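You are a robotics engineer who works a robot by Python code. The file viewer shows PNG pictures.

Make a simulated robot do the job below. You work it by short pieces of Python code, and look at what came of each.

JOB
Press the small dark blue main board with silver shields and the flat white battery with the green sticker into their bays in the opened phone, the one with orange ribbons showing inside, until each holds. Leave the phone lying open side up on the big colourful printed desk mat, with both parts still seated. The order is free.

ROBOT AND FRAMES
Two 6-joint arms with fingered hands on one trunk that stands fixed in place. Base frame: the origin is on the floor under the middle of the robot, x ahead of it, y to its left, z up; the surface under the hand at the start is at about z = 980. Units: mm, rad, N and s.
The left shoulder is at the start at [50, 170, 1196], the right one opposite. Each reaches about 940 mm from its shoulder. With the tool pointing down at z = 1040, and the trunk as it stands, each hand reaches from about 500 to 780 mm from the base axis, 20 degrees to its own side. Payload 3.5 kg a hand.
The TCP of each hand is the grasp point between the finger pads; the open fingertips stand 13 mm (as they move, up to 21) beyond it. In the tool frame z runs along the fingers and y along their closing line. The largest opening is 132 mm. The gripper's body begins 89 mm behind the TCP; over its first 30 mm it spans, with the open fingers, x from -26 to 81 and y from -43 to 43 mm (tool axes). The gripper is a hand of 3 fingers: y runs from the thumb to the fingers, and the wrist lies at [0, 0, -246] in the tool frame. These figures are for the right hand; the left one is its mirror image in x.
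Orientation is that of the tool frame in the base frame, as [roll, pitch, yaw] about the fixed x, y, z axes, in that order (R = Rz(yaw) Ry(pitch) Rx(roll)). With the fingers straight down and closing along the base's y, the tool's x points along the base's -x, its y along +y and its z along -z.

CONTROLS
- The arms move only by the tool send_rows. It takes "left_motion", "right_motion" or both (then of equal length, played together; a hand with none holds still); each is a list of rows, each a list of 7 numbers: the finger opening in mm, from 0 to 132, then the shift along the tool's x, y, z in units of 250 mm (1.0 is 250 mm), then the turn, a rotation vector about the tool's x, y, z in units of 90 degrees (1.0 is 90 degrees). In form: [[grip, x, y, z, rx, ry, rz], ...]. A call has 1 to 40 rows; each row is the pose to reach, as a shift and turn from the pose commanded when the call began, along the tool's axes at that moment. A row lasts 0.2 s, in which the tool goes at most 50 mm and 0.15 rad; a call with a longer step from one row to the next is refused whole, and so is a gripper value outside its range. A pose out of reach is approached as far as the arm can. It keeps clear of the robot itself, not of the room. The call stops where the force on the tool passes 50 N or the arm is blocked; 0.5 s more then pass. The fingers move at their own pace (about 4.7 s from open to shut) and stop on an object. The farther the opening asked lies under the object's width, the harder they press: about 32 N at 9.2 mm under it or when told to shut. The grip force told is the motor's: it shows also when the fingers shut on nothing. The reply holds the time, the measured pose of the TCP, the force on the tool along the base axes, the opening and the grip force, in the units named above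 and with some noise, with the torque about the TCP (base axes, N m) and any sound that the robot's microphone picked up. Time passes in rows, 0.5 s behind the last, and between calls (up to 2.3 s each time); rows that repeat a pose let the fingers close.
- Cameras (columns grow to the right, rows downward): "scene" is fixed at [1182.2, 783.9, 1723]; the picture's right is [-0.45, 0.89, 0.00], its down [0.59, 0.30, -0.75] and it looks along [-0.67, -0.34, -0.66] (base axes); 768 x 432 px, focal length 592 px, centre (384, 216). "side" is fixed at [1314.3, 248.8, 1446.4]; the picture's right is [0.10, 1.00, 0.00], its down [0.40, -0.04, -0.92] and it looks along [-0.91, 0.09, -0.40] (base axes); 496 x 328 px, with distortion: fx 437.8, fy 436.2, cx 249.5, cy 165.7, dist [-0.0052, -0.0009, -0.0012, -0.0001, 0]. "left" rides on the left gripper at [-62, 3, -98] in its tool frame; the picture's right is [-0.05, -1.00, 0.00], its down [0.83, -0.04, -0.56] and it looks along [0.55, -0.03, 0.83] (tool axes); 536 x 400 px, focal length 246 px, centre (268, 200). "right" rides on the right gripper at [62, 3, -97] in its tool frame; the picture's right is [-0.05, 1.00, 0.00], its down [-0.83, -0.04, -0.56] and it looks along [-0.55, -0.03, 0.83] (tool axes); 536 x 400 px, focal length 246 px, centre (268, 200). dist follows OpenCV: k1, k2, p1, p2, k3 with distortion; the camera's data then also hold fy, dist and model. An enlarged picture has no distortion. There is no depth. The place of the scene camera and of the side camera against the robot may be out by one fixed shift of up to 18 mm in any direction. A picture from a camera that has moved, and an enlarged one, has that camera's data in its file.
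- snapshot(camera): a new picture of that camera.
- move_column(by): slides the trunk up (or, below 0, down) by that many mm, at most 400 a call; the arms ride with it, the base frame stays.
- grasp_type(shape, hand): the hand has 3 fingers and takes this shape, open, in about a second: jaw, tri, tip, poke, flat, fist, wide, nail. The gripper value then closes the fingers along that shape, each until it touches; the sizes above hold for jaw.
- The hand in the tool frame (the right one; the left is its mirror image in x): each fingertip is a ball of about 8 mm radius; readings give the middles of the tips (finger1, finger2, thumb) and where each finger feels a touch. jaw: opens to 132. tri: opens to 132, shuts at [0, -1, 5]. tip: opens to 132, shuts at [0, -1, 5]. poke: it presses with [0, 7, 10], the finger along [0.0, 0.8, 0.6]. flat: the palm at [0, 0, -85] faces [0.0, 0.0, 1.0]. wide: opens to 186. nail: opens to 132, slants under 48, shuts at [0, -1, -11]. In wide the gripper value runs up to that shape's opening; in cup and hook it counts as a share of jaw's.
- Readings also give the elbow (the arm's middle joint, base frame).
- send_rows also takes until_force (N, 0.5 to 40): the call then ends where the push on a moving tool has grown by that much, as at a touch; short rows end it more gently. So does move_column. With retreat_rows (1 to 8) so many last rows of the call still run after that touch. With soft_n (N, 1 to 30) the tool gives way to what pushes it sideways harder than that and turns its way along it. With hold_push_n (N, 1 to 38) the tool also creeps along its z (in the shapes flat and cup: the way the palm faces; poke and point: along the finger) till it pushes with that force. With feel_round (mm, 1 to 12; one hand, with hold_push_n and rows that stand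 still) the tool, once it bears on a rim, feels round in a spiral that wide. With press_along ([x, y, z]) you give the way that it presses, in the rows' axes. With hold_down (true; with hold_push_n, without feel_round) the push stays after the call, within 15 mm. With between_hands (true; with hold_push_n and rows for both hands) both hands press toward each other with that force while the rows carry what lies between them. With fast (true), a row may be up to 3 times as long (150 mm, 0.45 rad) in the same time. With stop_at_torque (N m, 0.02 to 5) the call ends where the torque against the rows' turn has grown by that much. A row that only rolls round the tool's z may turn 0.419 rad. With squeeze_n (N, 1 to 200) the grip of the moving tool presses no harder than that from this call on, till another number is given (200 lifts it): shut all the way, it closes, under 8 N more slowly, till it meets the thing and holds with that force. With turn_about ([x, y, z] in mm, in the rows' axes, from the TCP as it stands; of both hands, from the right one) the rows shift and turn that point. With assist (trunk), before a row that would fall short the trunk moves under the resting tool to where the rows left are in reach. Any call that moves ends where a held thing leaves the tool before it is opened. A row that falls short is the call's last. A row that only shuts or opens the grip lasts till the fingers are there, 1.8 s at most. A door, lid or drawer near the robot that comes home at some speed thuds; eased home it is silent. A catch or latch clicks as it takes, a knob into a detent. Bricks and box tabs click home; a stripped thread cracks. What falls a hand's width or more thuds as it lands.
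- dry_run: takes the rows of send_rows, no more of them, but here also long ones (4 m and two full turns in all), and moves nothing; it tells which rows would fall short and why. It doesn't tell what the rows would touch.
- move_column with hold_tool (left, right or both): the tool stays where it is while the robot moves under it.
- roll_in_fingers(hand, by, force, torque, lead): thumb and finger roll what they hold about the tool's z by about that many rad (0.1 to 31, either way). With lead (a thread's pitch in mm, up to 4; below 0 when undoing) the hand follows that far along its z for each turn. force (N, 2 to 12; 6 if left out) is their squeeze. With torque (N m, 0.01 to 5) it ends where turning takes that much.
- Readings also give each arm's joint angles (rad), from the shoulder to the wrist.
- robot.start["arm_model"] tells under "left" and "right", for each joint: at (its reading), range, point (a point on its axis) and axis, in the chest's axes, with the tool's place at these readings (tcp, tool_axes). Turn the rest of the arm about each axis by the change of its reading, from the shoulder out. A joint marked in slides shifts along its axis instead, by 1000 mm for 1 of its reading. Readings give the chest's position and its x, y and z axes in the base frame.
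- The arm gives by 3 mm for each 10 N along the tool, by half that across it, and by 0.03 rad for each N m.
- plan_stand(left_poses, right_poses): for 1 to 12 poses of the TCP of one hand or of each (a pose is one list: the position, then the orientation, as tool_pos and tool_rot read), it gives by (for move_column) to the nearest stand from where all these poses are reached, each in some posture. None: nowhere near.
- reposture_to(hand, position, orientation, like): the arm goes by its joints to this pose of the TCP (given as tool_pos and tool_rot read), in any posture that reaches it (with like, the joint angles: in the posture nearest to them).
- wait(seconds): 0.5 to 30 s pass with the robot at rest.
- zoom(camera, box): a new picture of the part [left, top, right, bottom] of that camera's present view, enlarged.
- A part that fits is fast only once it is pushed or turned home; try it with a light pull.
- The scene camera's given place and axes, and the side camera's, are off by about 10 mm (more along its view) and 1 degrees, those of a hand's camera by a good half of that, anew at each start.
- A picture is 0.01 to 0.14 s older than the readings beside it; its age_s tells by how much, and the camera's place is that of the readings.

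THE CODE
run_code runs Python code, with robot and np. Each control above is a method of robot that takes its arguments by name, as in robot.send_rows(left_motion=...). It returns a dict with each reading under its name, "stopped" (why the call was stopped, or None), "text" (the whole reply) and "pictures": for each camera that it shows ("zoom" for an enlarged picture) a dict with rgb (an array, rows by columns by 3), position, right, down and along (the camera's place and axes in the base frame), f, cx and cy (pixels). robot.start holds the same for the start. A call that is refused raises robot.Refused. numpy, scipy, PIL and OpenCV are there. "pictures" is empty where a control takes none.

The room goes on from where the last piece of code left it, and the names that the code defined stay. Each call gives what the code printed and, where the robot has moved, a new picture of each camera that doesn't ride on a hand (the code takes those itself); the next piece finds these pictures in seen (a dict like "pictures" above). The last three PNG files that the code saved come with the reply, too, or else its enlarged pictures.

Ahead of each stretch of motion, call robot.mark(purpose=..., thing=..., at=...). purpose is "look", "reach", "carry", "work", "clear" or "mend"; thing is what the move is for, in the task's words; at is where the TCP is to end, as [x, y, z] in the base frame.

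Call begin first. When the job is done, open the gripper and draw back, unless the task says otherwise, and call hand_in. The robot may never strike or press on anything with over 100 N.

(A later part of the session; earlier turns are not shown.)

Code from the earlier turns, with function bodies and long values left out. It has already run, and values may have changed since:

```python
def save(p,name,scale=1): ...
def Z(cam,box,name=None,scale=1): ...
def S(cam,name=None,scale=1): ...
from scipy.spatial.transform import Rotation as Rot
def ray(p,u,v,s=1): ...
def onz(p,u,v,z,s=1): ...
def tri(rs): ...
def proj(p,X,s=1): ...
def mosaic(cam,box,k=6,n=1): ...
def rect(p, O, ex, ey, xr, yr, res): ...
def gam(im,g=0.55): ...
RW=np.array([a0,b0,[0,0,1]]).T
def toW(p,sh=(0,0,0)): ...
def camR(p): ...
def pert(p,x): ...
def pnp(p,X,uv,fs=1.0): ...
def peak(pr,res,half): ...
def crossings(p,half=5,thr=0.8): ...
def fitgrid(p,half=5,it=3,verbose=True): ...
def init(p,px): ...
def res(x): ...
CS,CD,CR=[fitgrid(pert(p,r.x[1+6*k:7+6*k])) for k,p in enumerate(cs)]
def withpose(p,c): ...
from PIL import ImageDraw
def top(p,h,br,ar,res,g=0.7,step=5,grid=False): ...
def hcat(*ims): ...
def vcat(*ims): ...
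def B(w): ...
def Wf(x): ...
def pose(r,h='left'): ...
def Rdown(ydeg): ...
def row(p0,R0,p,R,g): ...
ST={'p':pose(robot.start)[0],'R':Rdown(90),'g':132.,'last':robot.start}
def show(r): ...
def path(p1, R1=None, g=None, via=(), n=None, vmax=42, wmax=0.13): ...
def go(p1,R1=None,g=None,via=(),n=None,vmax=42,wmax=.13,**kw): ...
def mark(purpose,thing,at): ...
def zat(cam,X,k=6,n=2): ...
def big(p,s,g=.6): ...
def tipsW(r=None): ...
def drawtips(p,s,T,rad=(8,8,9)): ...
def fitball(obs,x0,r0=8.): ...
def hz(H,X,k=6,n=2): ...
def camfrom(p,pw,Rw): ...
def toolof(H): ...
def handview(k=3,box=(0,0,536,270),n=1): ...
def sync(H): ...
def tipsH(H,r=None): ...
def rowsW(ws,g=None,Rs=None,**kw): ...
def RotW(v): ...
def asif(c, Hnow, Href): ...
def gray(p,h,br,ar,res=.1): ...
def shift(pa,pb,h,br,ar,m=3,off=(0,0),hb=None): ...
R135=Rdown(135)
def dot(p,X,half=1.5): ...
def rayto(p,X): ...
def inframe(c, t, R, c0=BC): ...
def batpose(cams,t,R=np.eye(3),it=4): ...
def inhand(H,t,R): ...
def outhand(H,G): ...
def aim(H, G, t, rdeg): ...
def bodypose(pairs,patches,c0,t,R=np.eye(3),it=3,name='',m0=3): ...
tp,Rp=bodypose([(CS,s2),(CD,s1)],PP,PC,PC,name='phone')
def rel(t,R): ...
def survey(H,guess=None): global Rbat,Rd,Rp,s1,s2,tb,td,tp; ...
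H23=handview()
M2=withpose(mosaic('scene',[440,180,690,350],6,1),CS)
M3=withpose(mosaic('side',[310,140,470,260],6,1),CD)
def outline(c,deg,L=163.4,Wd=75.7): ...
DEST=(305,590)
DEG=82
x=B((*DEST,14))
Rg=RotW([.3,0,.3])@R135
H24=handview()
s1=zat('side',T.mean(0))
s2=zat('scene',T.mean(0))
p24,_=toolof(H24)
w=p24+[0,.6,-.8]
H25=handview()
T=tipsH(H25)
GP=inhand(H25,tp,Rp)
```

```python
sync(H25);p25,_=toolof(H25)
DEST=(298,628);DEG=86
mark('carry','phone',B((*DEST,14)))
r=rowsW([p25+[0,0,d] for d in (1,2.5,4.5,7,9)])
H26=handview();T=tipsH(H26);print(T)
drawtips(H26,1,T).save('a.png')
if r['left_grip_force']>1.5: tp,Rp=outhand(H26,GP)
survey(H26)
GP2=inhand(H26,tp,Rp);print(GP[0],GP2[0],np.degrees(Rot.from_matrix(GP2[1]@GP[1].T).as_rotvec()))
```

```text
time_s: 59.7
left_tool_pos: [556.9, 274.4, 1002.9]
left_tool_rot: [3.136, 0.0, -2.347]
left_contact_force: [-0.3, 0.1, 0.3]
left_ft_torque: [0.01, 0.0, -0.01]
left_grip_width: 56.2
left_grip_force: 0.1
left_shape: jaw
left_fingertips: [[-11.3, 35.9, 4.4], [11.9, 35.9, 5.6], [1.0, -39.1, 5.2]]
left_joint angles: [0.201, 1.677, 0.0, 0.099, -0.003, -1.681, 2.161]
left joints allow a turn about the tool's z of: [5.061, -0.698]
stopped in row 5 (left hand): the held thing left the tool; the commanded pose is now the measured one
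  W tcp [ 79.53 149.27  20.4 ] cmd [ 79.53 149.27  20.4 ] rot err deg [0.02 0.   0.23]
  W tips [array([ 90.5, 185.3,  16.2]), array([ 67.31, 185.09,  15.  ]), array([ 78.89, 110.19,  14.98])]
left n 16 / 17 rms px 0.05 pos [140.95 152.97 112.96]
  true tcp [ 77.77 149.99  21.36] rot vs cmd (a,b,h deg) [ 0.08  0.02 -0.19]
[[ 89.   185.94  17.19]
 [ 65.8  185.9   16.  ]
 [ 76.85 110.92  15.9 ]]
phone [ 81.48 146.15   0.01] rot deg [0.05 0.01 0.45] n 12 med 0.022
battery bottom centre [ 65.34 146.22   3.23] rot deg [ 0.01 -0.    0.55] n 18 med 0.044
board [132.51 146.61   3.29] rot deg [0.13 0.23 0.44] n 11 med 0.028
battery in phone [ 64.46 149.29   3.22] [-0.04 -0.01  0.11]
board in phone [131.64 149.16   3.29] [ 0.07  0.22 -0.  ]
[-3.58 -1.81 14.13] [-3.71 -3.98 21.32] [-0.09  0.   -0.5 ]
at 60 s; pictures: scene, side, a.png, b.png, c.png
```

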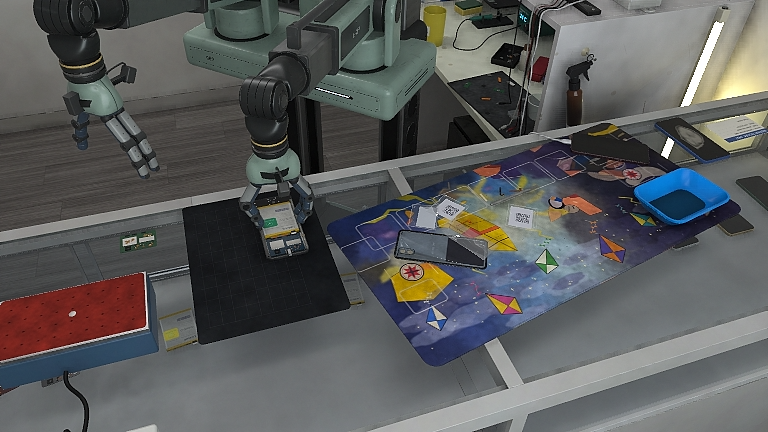

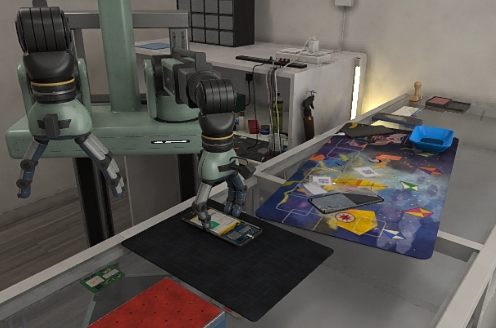

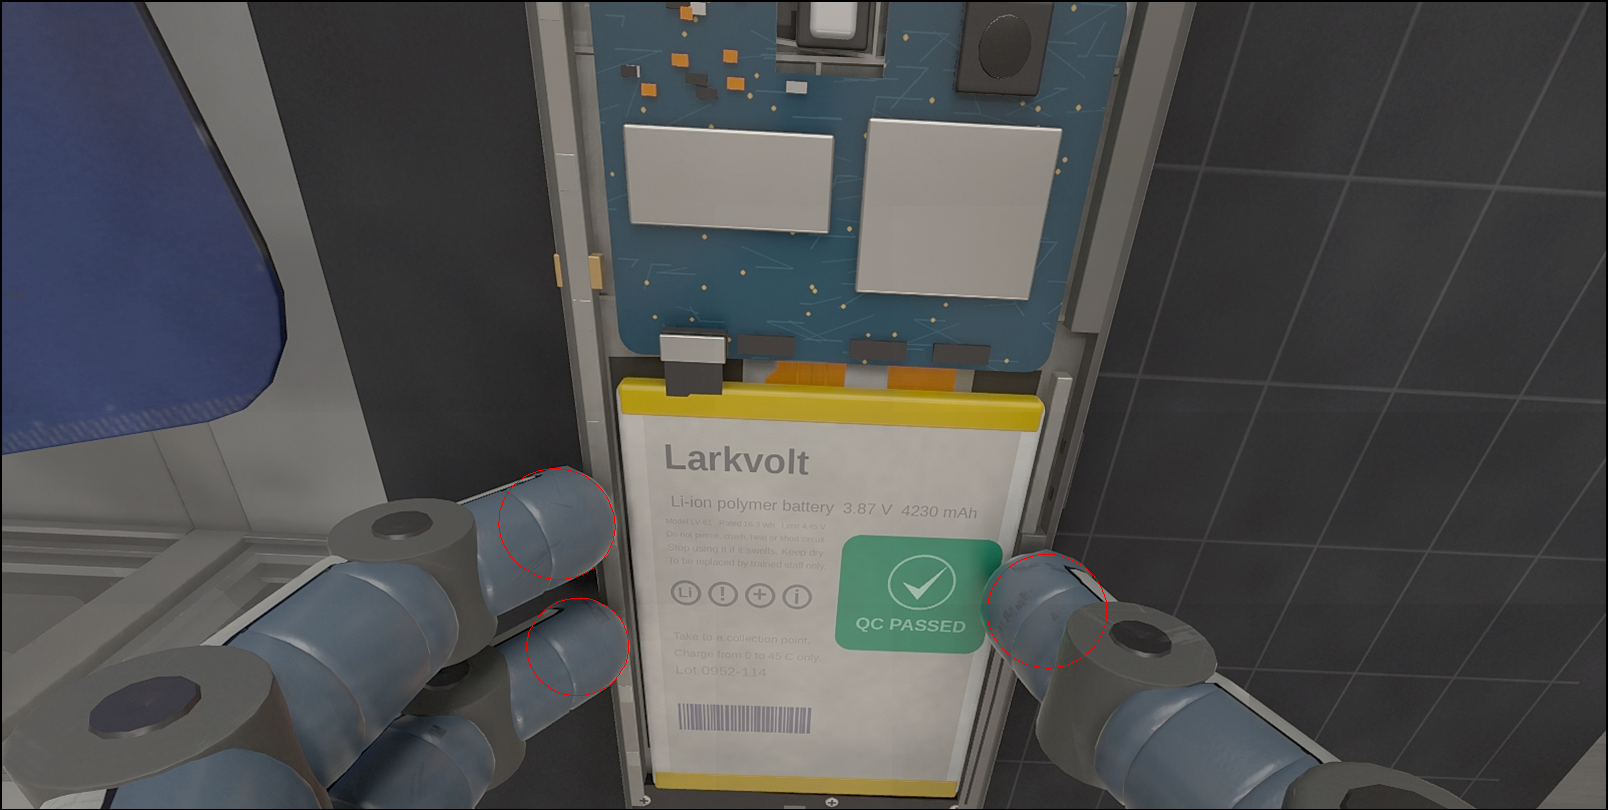

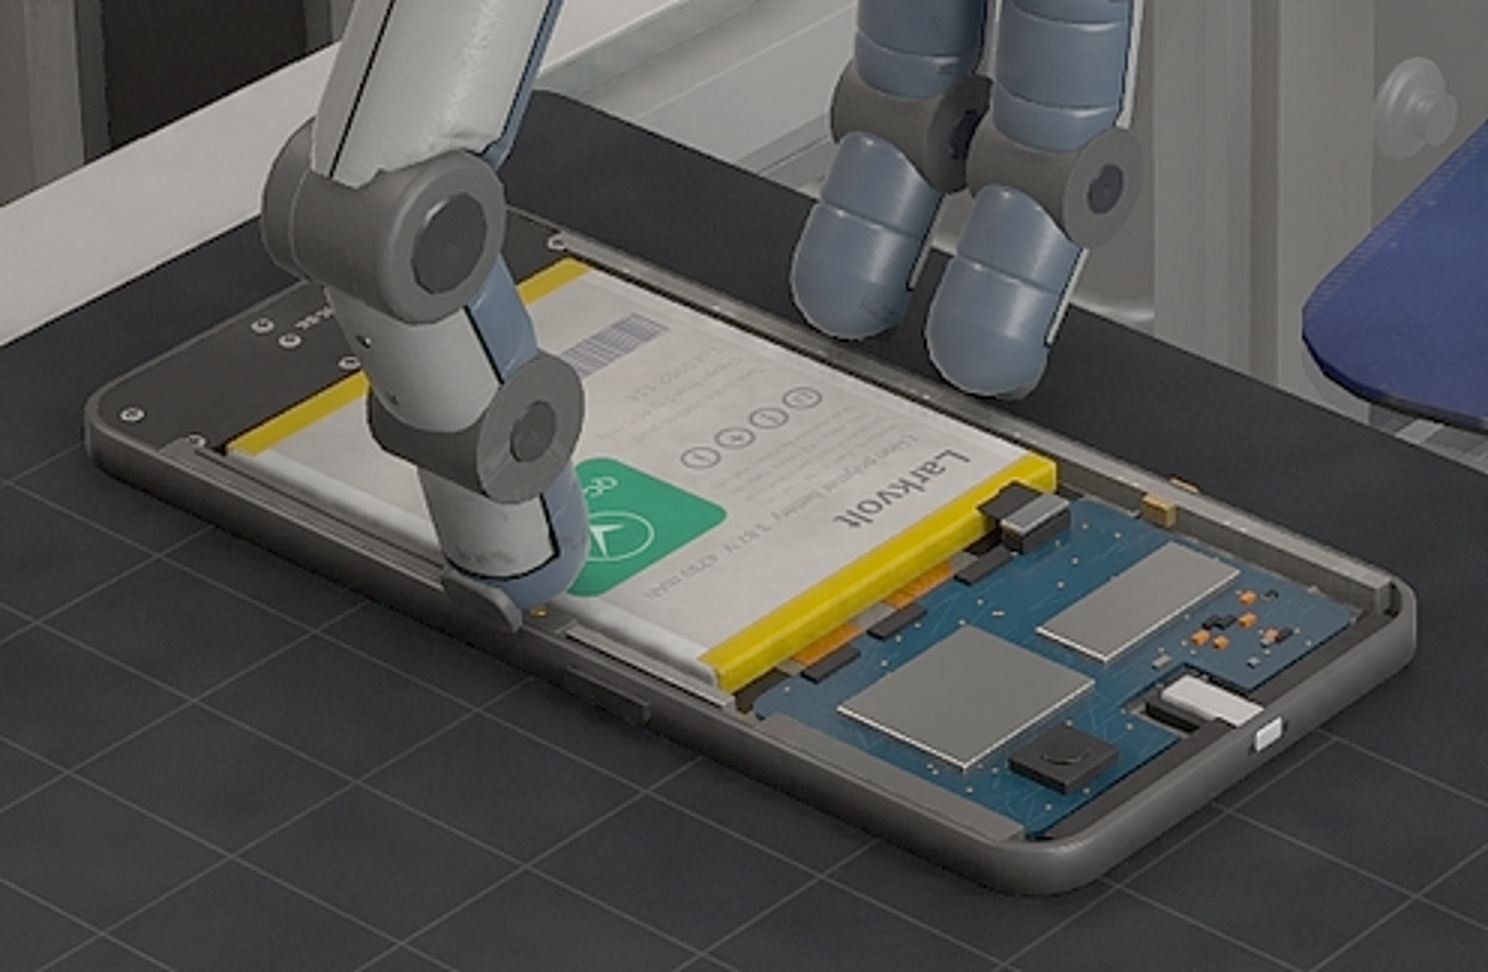

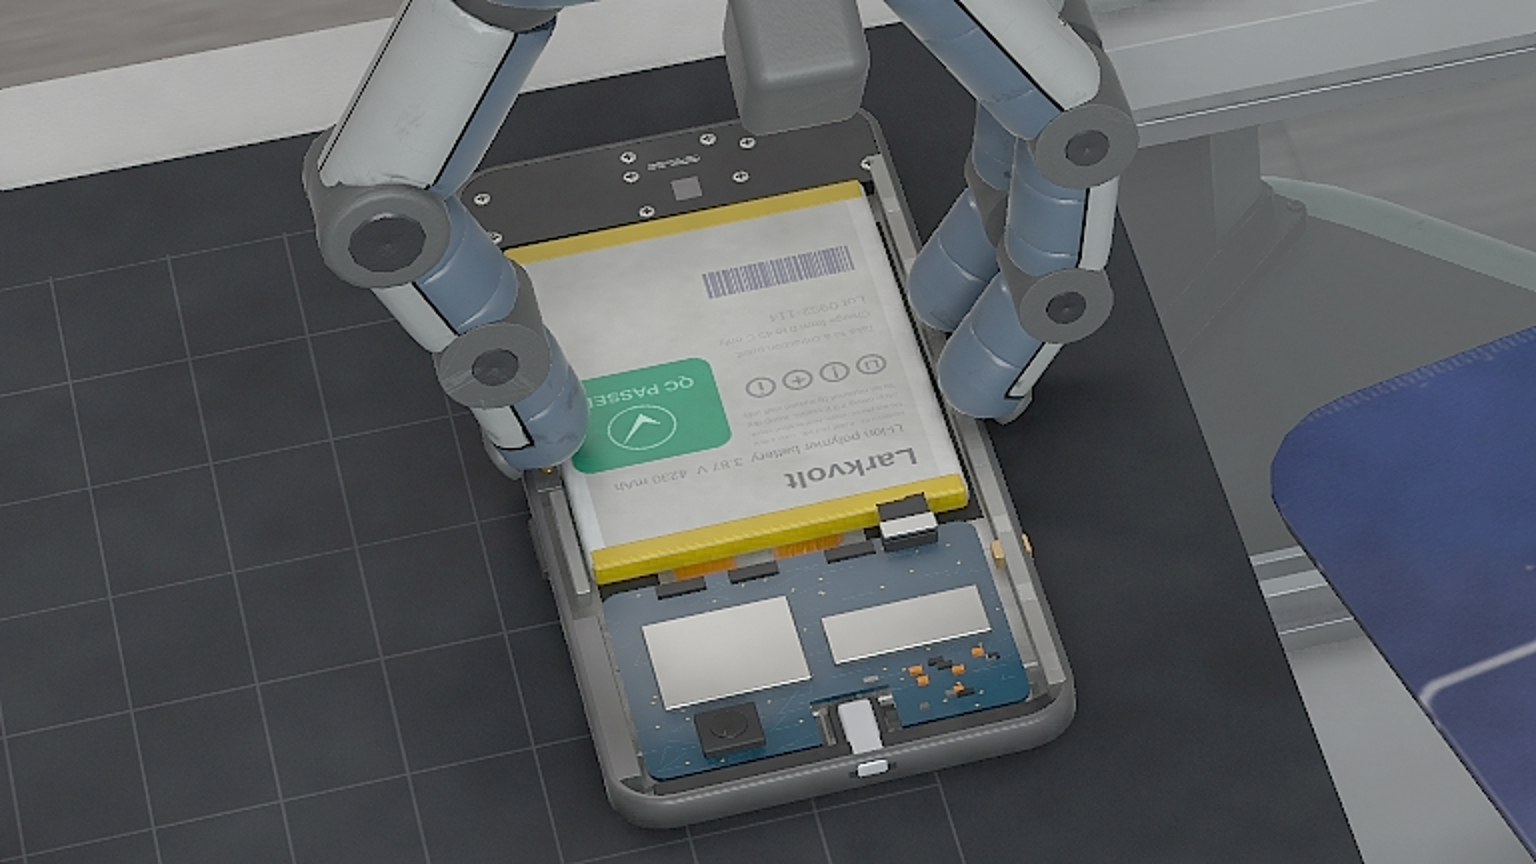

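```python
sync(H26);p26,R26=toolof(H26);ST['R']=RW@R26
mark('mend','phone',B((79,147.1,10)))
Rg=RotW([0,0,.45])@R135
r=go(B((79,147.1,27)),Rg,g=58,n=2)
show(robot.grasp_type(shape='nail',hand='left'));ST['g']=132
r=rowsW([(79,147.1,27-.25*k) for k in range(1,13)],g=66,squeeze_n=15)
H27=handview();T=tipsH(H27);print(T)
drawtips(H27,1,T).save('a.png');survey(H27)
```

```text
time_s: 60.6
left_tool_pos: [558.0, 272.9, 1009.8]
left_tool_rot: [-3.14, -0.004, -2.34]
left_contact_force: [-0.3, -0.8, -0.3]
left_ft_torque: [-0.01, 0.04, -0.01]
left_grip_width: 57.9
left_grip_force: 0.0
left_shape: jaw
left_fingertips: [[-12.3, 36.8, 5.2], [11.7, 37.1, 6.0], [-0.1, -38.0, 4.0]]
left_joint angles: [0.201, 1.688, 0.0, 0.103, 0.003, -1.689, 2.171]
left joints allow a turn about the tool's z of: [5.061, -0.698]
  W tcp [ 79.25 147.43  27.3 ] cmd [ 79.  147.1  27. ] rot err deg [-0.09  0.23  0.48]
  W tips [array([ 90.93, 184.42,  21.99]), array([ 66.93, 184.33,  21.29]), array([ 79.95, 109.43,  23.36])]
time_s: 61.5
left_tool_pos: [557.9, 273.0, 1009.9]
left_tool_rot: [-3.138, -0.004, -2.34]
left_contact_force: [-0.2, -0.8, -0.3]
left_ft_torque: [0.0, -0.01, -0.05]
left_grip_width: 131.1
left_grip_force: 0.1
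left_shape: nail
left_fingertips: [[-11.5, 72.5, 4.6], [12.4, 72.5, 6.3], [-0.5, -74.5, 4.5]]
left_joint angles: [0.201, 1.688, 0.0, 0.103, 0.005, -1.689, 2.171]
  W tcp [ 79.25 147.57  27.4 ] cmd [ 79.  147.1  27. ] rot err deg [-0.21  0.23  0.48]
  W tips [array([ 89.56, 220.23,  22.49]), array([ 65.65, 219.84,  20.89]), array([80.94, 73.08, 23.17])]
time_s: 65.3
left_tool_pos: [559.7, 272.8, 1006.7]
left_tool_rot: [-3.138, -0.004, -2.34]
left_contact_force: [-0.8, -0.2, -0.7]
left_ft_torque: [-0.01, -0.01, 0.0]
left_grip_width: 66.1
left_grip_force: 0.1
left_shape: nail
left_fingertips: [[-11.0, 40.7, 0.4], [11.8, 41.6, 1.7], [-0.3, -41.6, -0.3]]
left_joint angles: [0.201, 1.682, 0.0, 0.103, 0.005, -1.684, 2.171]
left joints allow a turn about the tool's z of: [5.061, -0.698]
  W tcp [ 80.38 146.16  24.2 ] cmd [ 79.  147.1  24. ] rot err deg [-0.21  0.23  0.48]
  W tips [array([ 90.72, 187.03,  23.61]), array([ 67.9 , 187.56,  22.4 ]), array([ 81.36, 104.57,  24.65])]
left n 17 / 17 rms px 0.06 pos [142.59 151.07 115.28]
  true tcp [ 79.14 146.72  23.93] rot vs cmd (a,b,h deg) [-0.12  0.22  0.18]
[[ 89.69 187.54  23.41]
 [ 66.88 188.18  22.19]
 [ 79.9  105.13  24.31]]
phone [ 81.5  146.11   0.05] rot deg [ 0.01 -0.    0.43] n 15 med 0.018
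battery bottom centre [ 65.37 146.18   3.27] rot deg [-0.01 -0.02  0.55] n 19 med 0.035
board [132.51 146.6    3.29] rot deg [0.07 0.24 0.51] n 12 med 0.023
battery in phone [ 64.47 149.29   3.22] [-0.02 -0.01  0.12]
board in phone [131.61 149.2    3.24] [0.06 0.25 0.07]
at 65 s; pictures: scene, side, a.png, b.png, c.png
```

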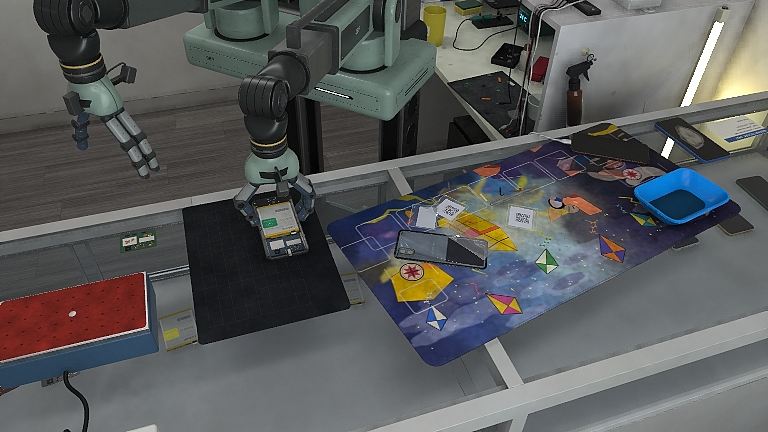

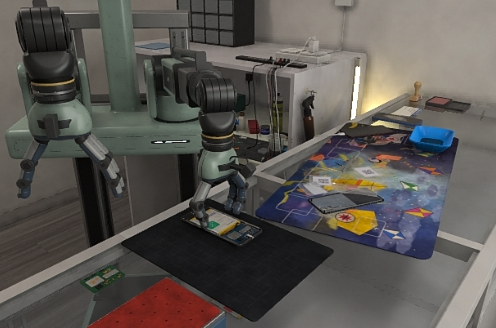

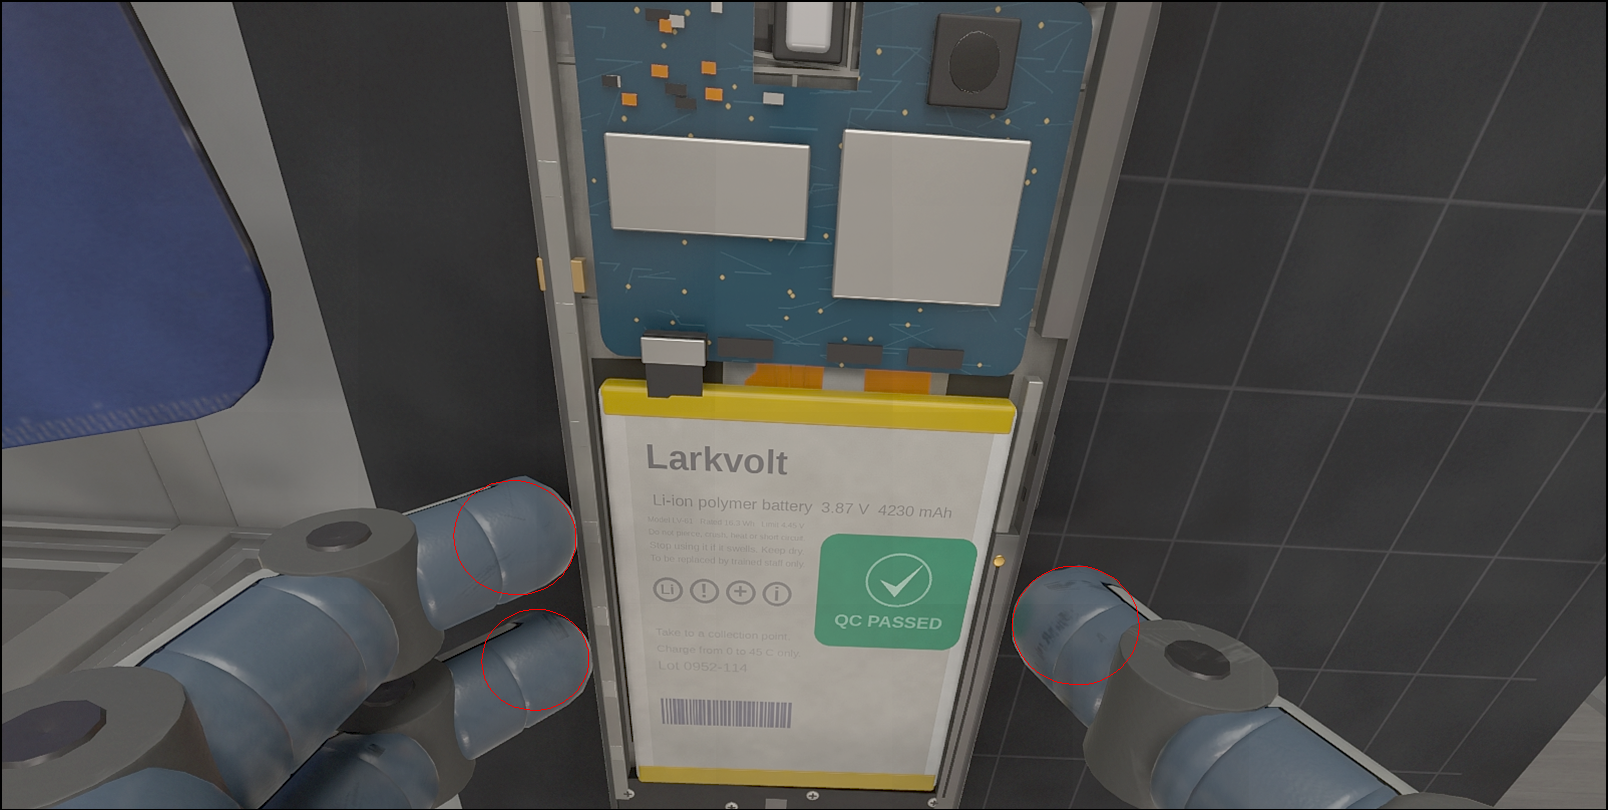

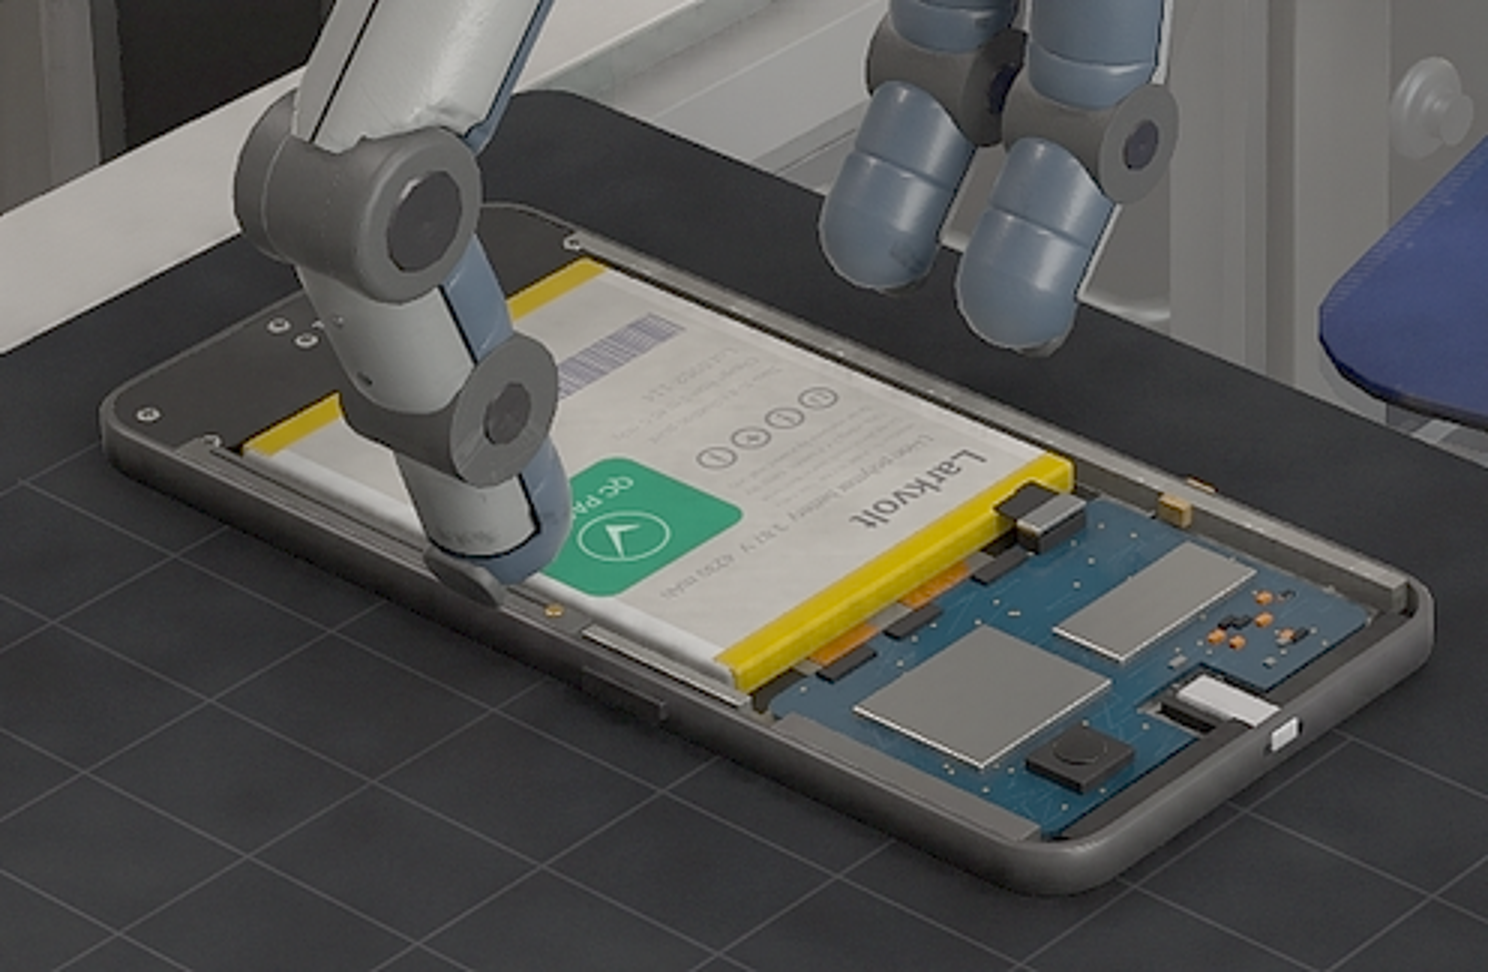

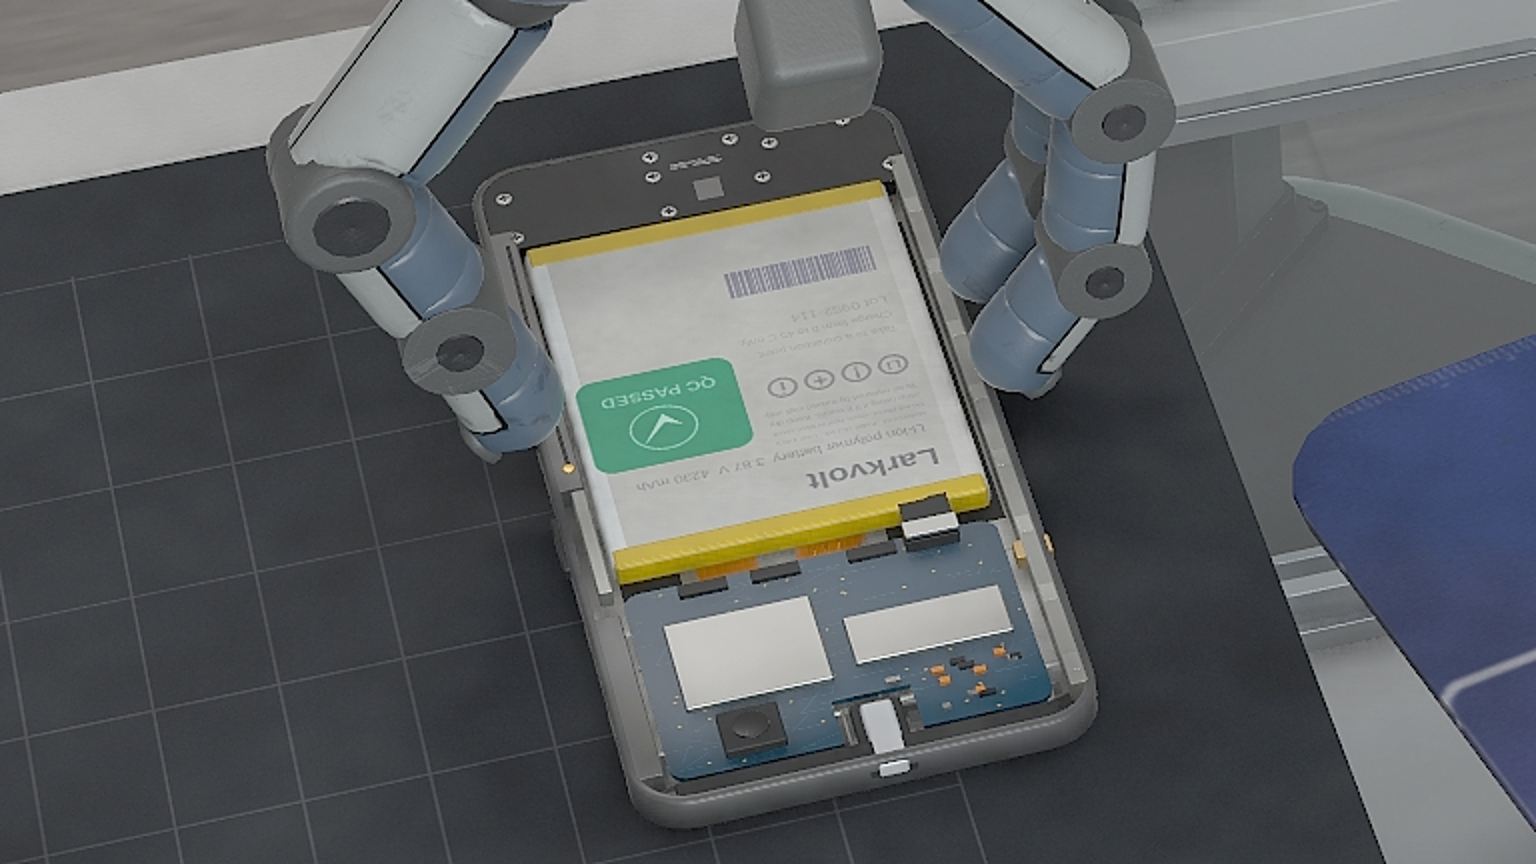

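```python
sync(H27)
Rn=RotW([.3,-.2,-.15])@ST['R']
hs=(21,17,14,12,10.5,9)
r=rowsW([(78.8,146.6,h) for h in hs],Rs=[Rn]*len(hs))
H28=handview();T=tipsH(H28);print(T)
def touchW(H):
    p,R=toolof(H);return [p+R@np.array(t,float) if np.ndim(t) else t for t in ST['last'].get('left_touch',[])]
print(touchW(H28))
drawtips(H28,1,T).save('a.png');survey(H28)
```

```text
time_s: 67.1
left_tool_pos: [556.6, 273.4, 995.4]
left_tool_rot: [3.141, 0.008, -2.349]
left_contact_force: [-0.7, 0.0, 8.9]
left_ft_torque: [-0.02, -0.05, -0.01]
left_grip_width: 66.1
left_grip_force: 0.0
left_shape: nail
left_fingertips: [[-11.8, 41.6, 0.7], [12.1, 42.2, 0.8], [0.6, -42.8, -0.3]]
left_touch: [[-11.1, 36.8, 6.2], [12.2, 37.0, 6.0], [0.3, -38.5, 6.2]]
left_joint angles: [0.197, 1.66, 0.0, 0.099, -0.005, -1.653, 2.164]
left joints allow a turn about the tool's z of: [5.061, -0.698]
  W tcp [ 78.62 148.78  12.9 ] cmd [ 78.8 146.6   9. ] rot err deg [-0.26 -0.26  0.11]
  W tips [array([ 90.12, 190.46,  12.32]), array([ 66.22, 190.89,  12.03]), array([ 78.32, 105.97,  13.17])]
left n 14 / 14 rms px 0.07 pos [141.34 150.76 104.66]
  true tcp [ 79.02 147.29  12.5 ] rot vs cmd (a,b,h deg) [-0.23 -0.31 -0.2 ]
[[ 90.75 188.91  11.96]
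 [ 66.85 189.47  11.64]
 [ 78.49 104.49  12.74]]
[array([ 90.11, 184.12,   6.44]), array([ 66.8 , 184.28,   6.44]), array([ 78.84, 108.8 ,   6.25])]
phone [ 81.57 146.11  -0.04] rot deg [0.02 0.   0.44] n 10 med 0.023
battery bottom centre [ 65.37 146.2    3.16] rot deg [-0.02  0.02  0.57] n 20 med 0.027
board [132.58 146.59   3.2 ] rot deg [0.12 0.23 0.44] n 11 med 0.03
battery in phone [ 64.4  149.31   3.2 ] [-0.04  0.02  0.13]
board in phone [131.61 149.18   3.25] [ 0.1   0.22 -0.  ]
at 67 s; pictures: scene, side, a.png, b.png, c.png
```

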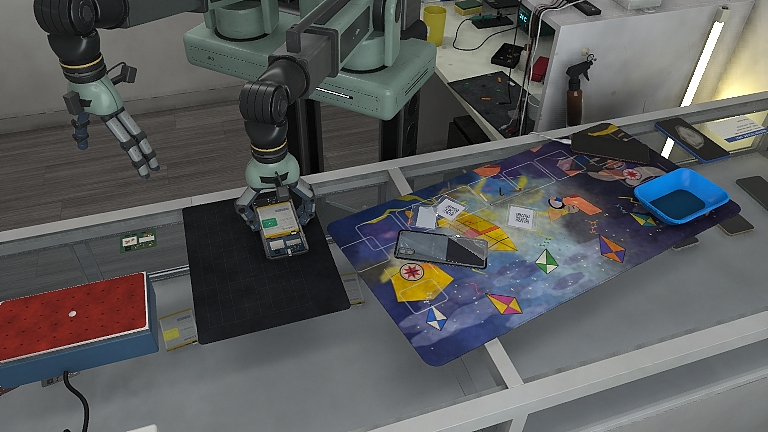

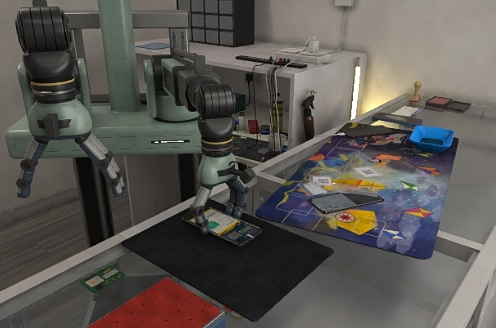

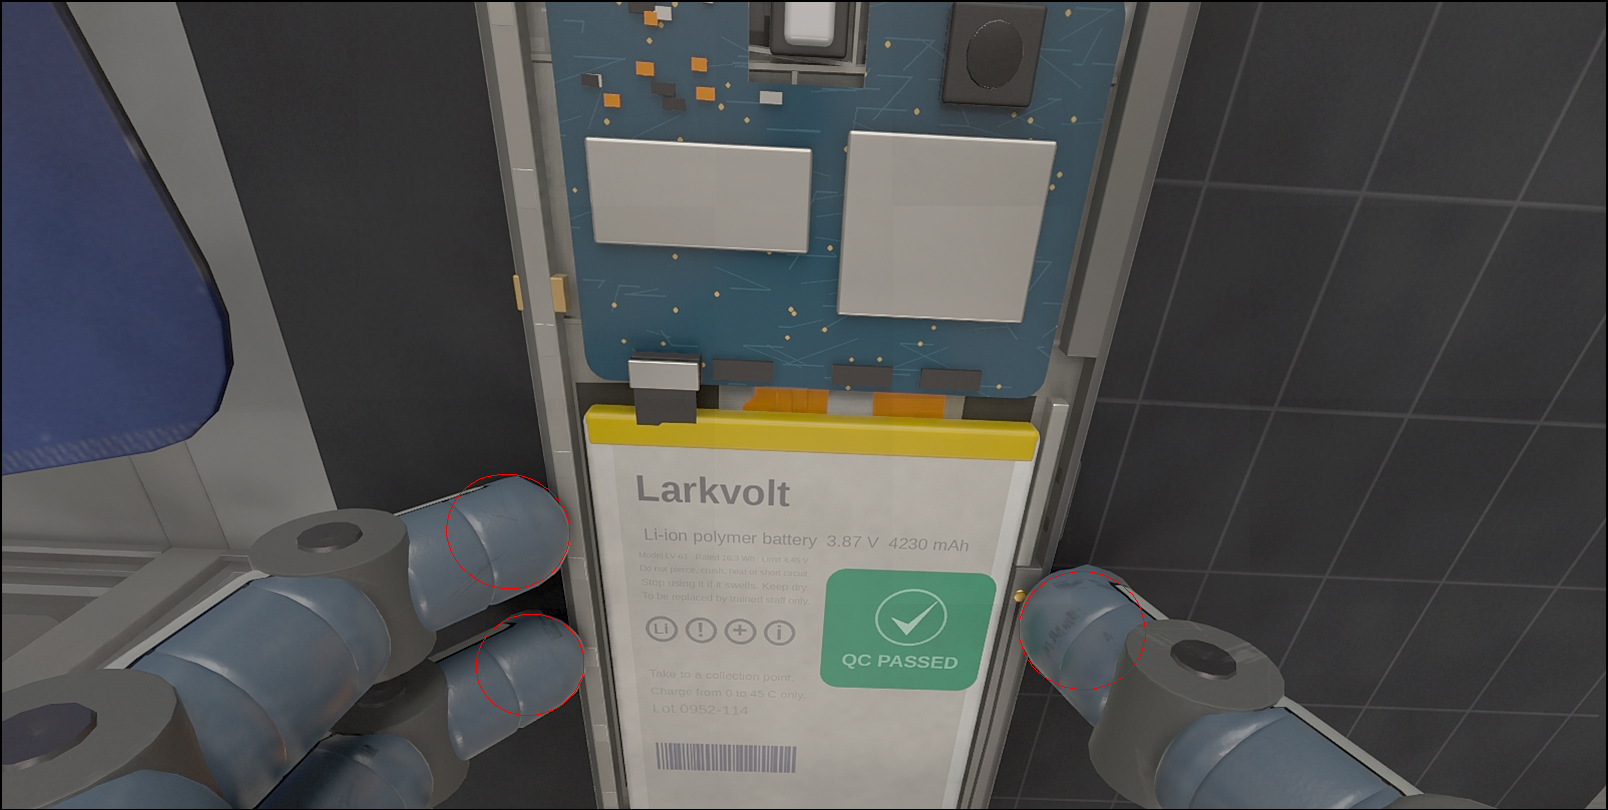

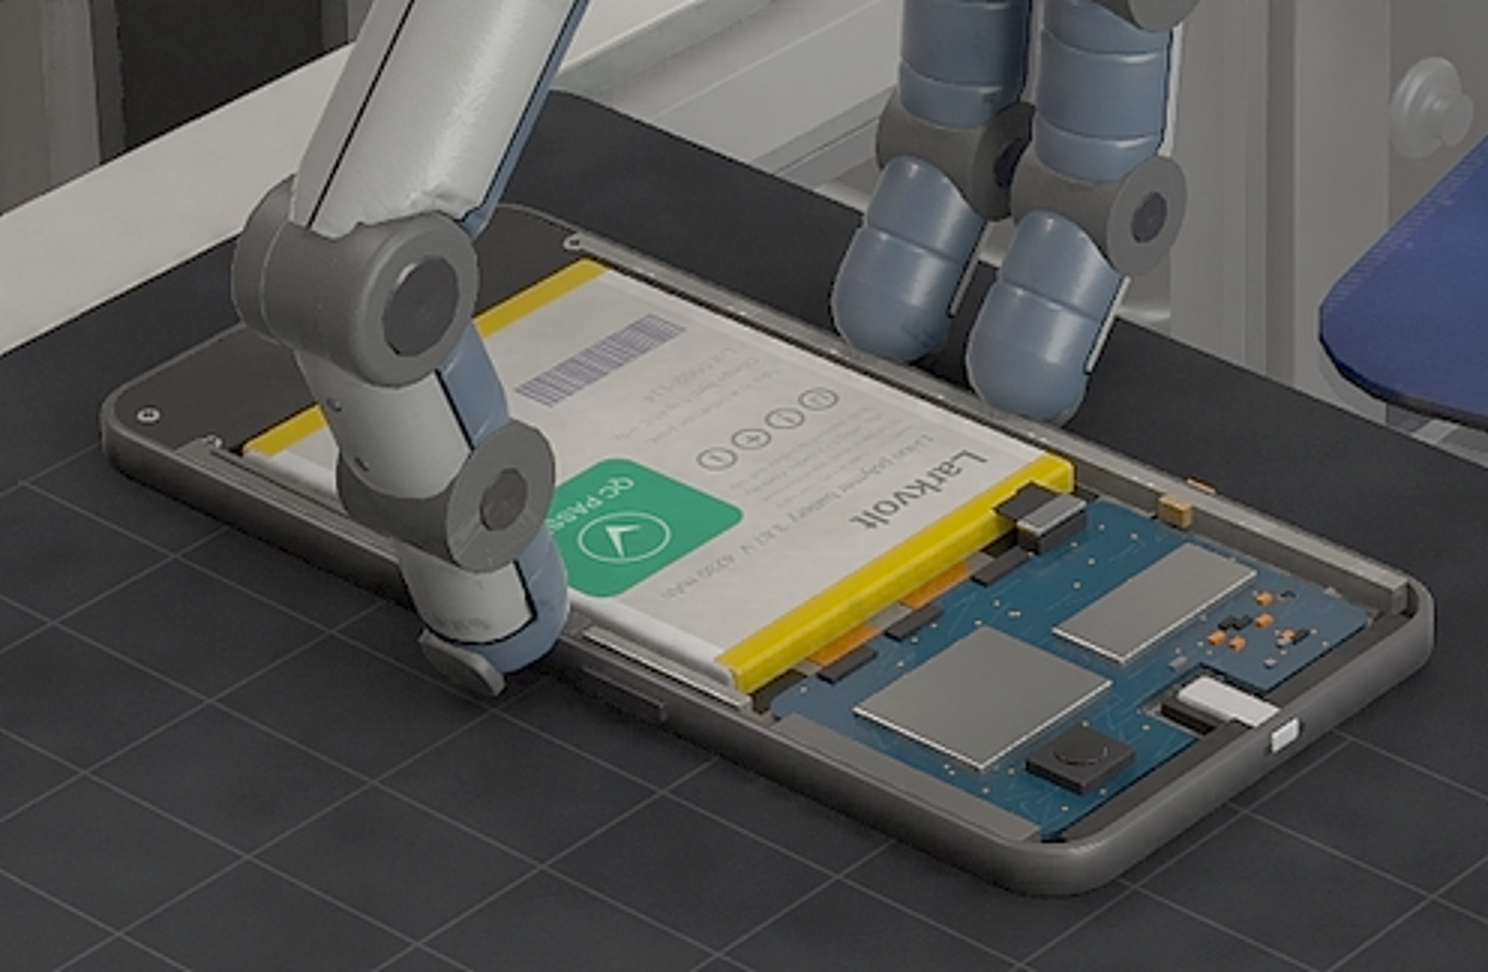

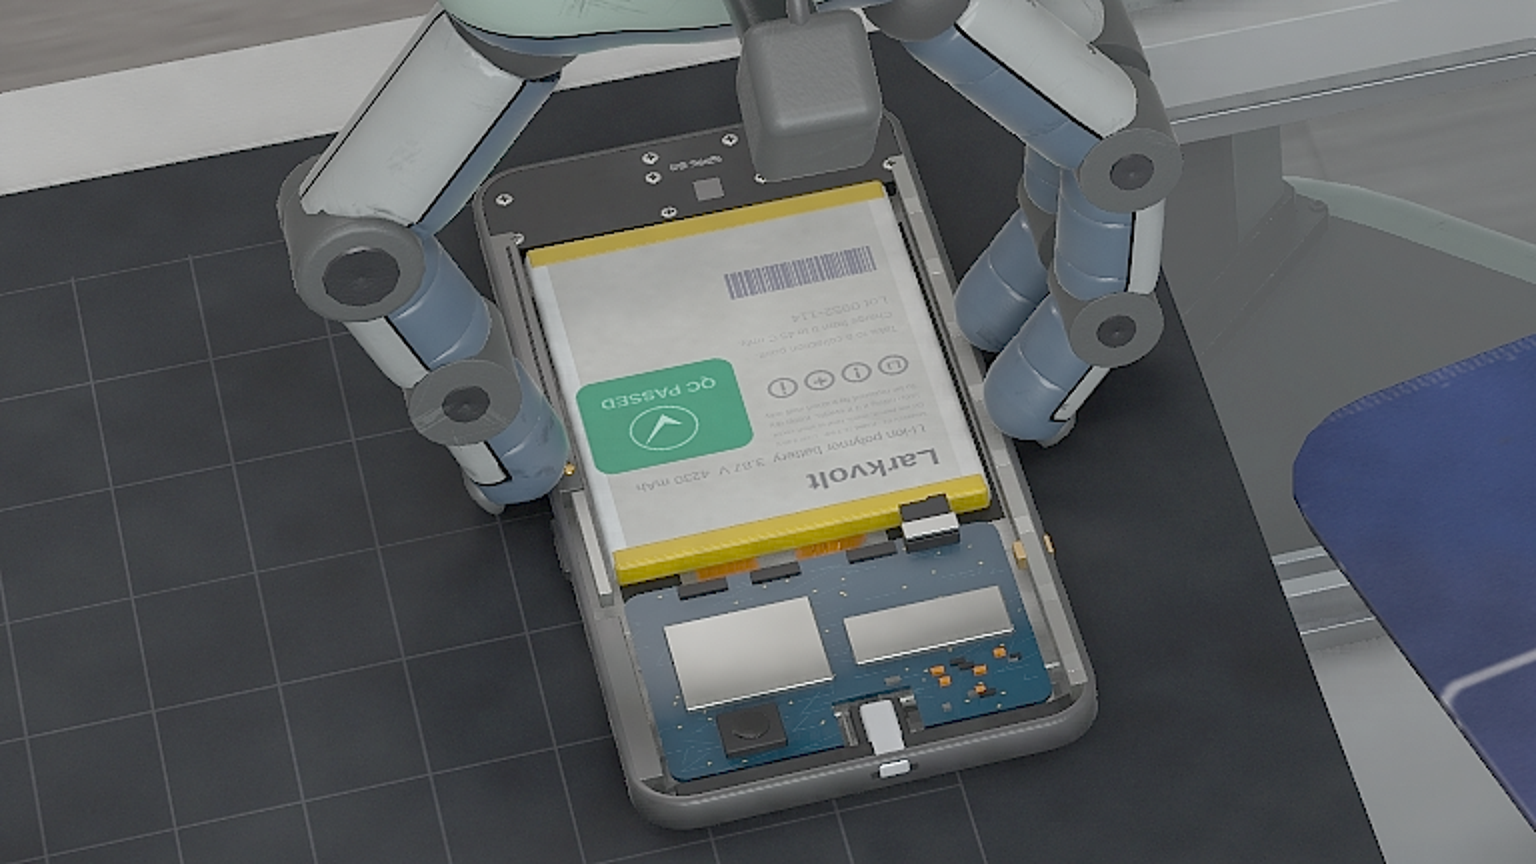

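```python
r=rowsW([(78.8,146.6,h) for h in (8,6.8,6.2,6.2,6.2)],g=[66,50,50,50,50],squeeze_n=15)
H29=handview();T=tipsH(H29);print(T);print(touchW(H29))
drawtips(H29,1,T).save('a.png');survey(H29)
GP=inhand(H29,tp,Rp);print(GP[0])
```

```text
time_s: 68.3
left_tool_pos: [556.5, 273.4, 995.0]
left_tool_rot: [-3.14, 0.01, -2.349]
left_contact_force: [-1.1, 0.1, 14.6]
left_mean force: [0.37, -0.17, 14.2]
left_ft_torque: [-0.05, -0.05, -0.01]
left_grip_width: 66.2
left_grip_force: 5.1
left_shape: nail
left_fingertips: [[-12.1, 41.1, 0.6], [12.1, 42.2, 0.8], [0.1, -41.5, -0.2]]
left_touch: [[-11.7, 37.9, 4.8], [12.0, 37.1, 4.7], [0.3, -39.1, 5.2]]
left_joint angles: [0.199, 1.658, 0.0, 0.099, -0.003, -1.649, 2.164]
left joints allow a turn about the tool's z of: [5.061, -0.698]
  W tcp [ 78.55 148.85  12.5 ] cmd [ 78.8 146.6   6.2] rot err deg [-0.39 -0.37  0.11]
  W tips [array([ 90.36, 190.03,  11.96]), array([ 66.15, 190.96,  11.51]), array([ 78.74, 107.35,  12.77])]
left n 14 / 14 rms px 0.08 pos [141.12 151.07 104.33]
  true tcp [ 78.94 147.37  12.07] rot vs cmd (a,b,h deg) [-0.37 -0.4  -0.2 ]
[[ 90.98 188.5   11.55]
 [ 66.78 189.55  11.1 ]
 [ 78.91 105.88  12.32]]
[array([ 90.63, 185.29,   7.35]), array([ 66.93, 184.45,   7.2 ]), array([ 78.77, 108.27,   6.92])]
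phone [ 81.52 146.13  -0.07] rot deg [ 0.03 -0.    0.43] n 10 med 0.013
battery bottom centre [ 65.32 146.22   3.13] rot deg [-0.04  0.02  0.58] n 20 med 0.042
board [132.53 146.61   3.17] rot deg [0.1  0.26 0.43] n 11 med 0.034
battery in phone [ 64.4  149.31   3.2 ] [-0.07  0.02  0.15]
board in phone [131.6  149.2    3.24] [0.08 0.26 0.  ]
[-2.45 -1.23 12.17]
at 68 s; pictures: scene, side, a.png, b.png, c.png
```

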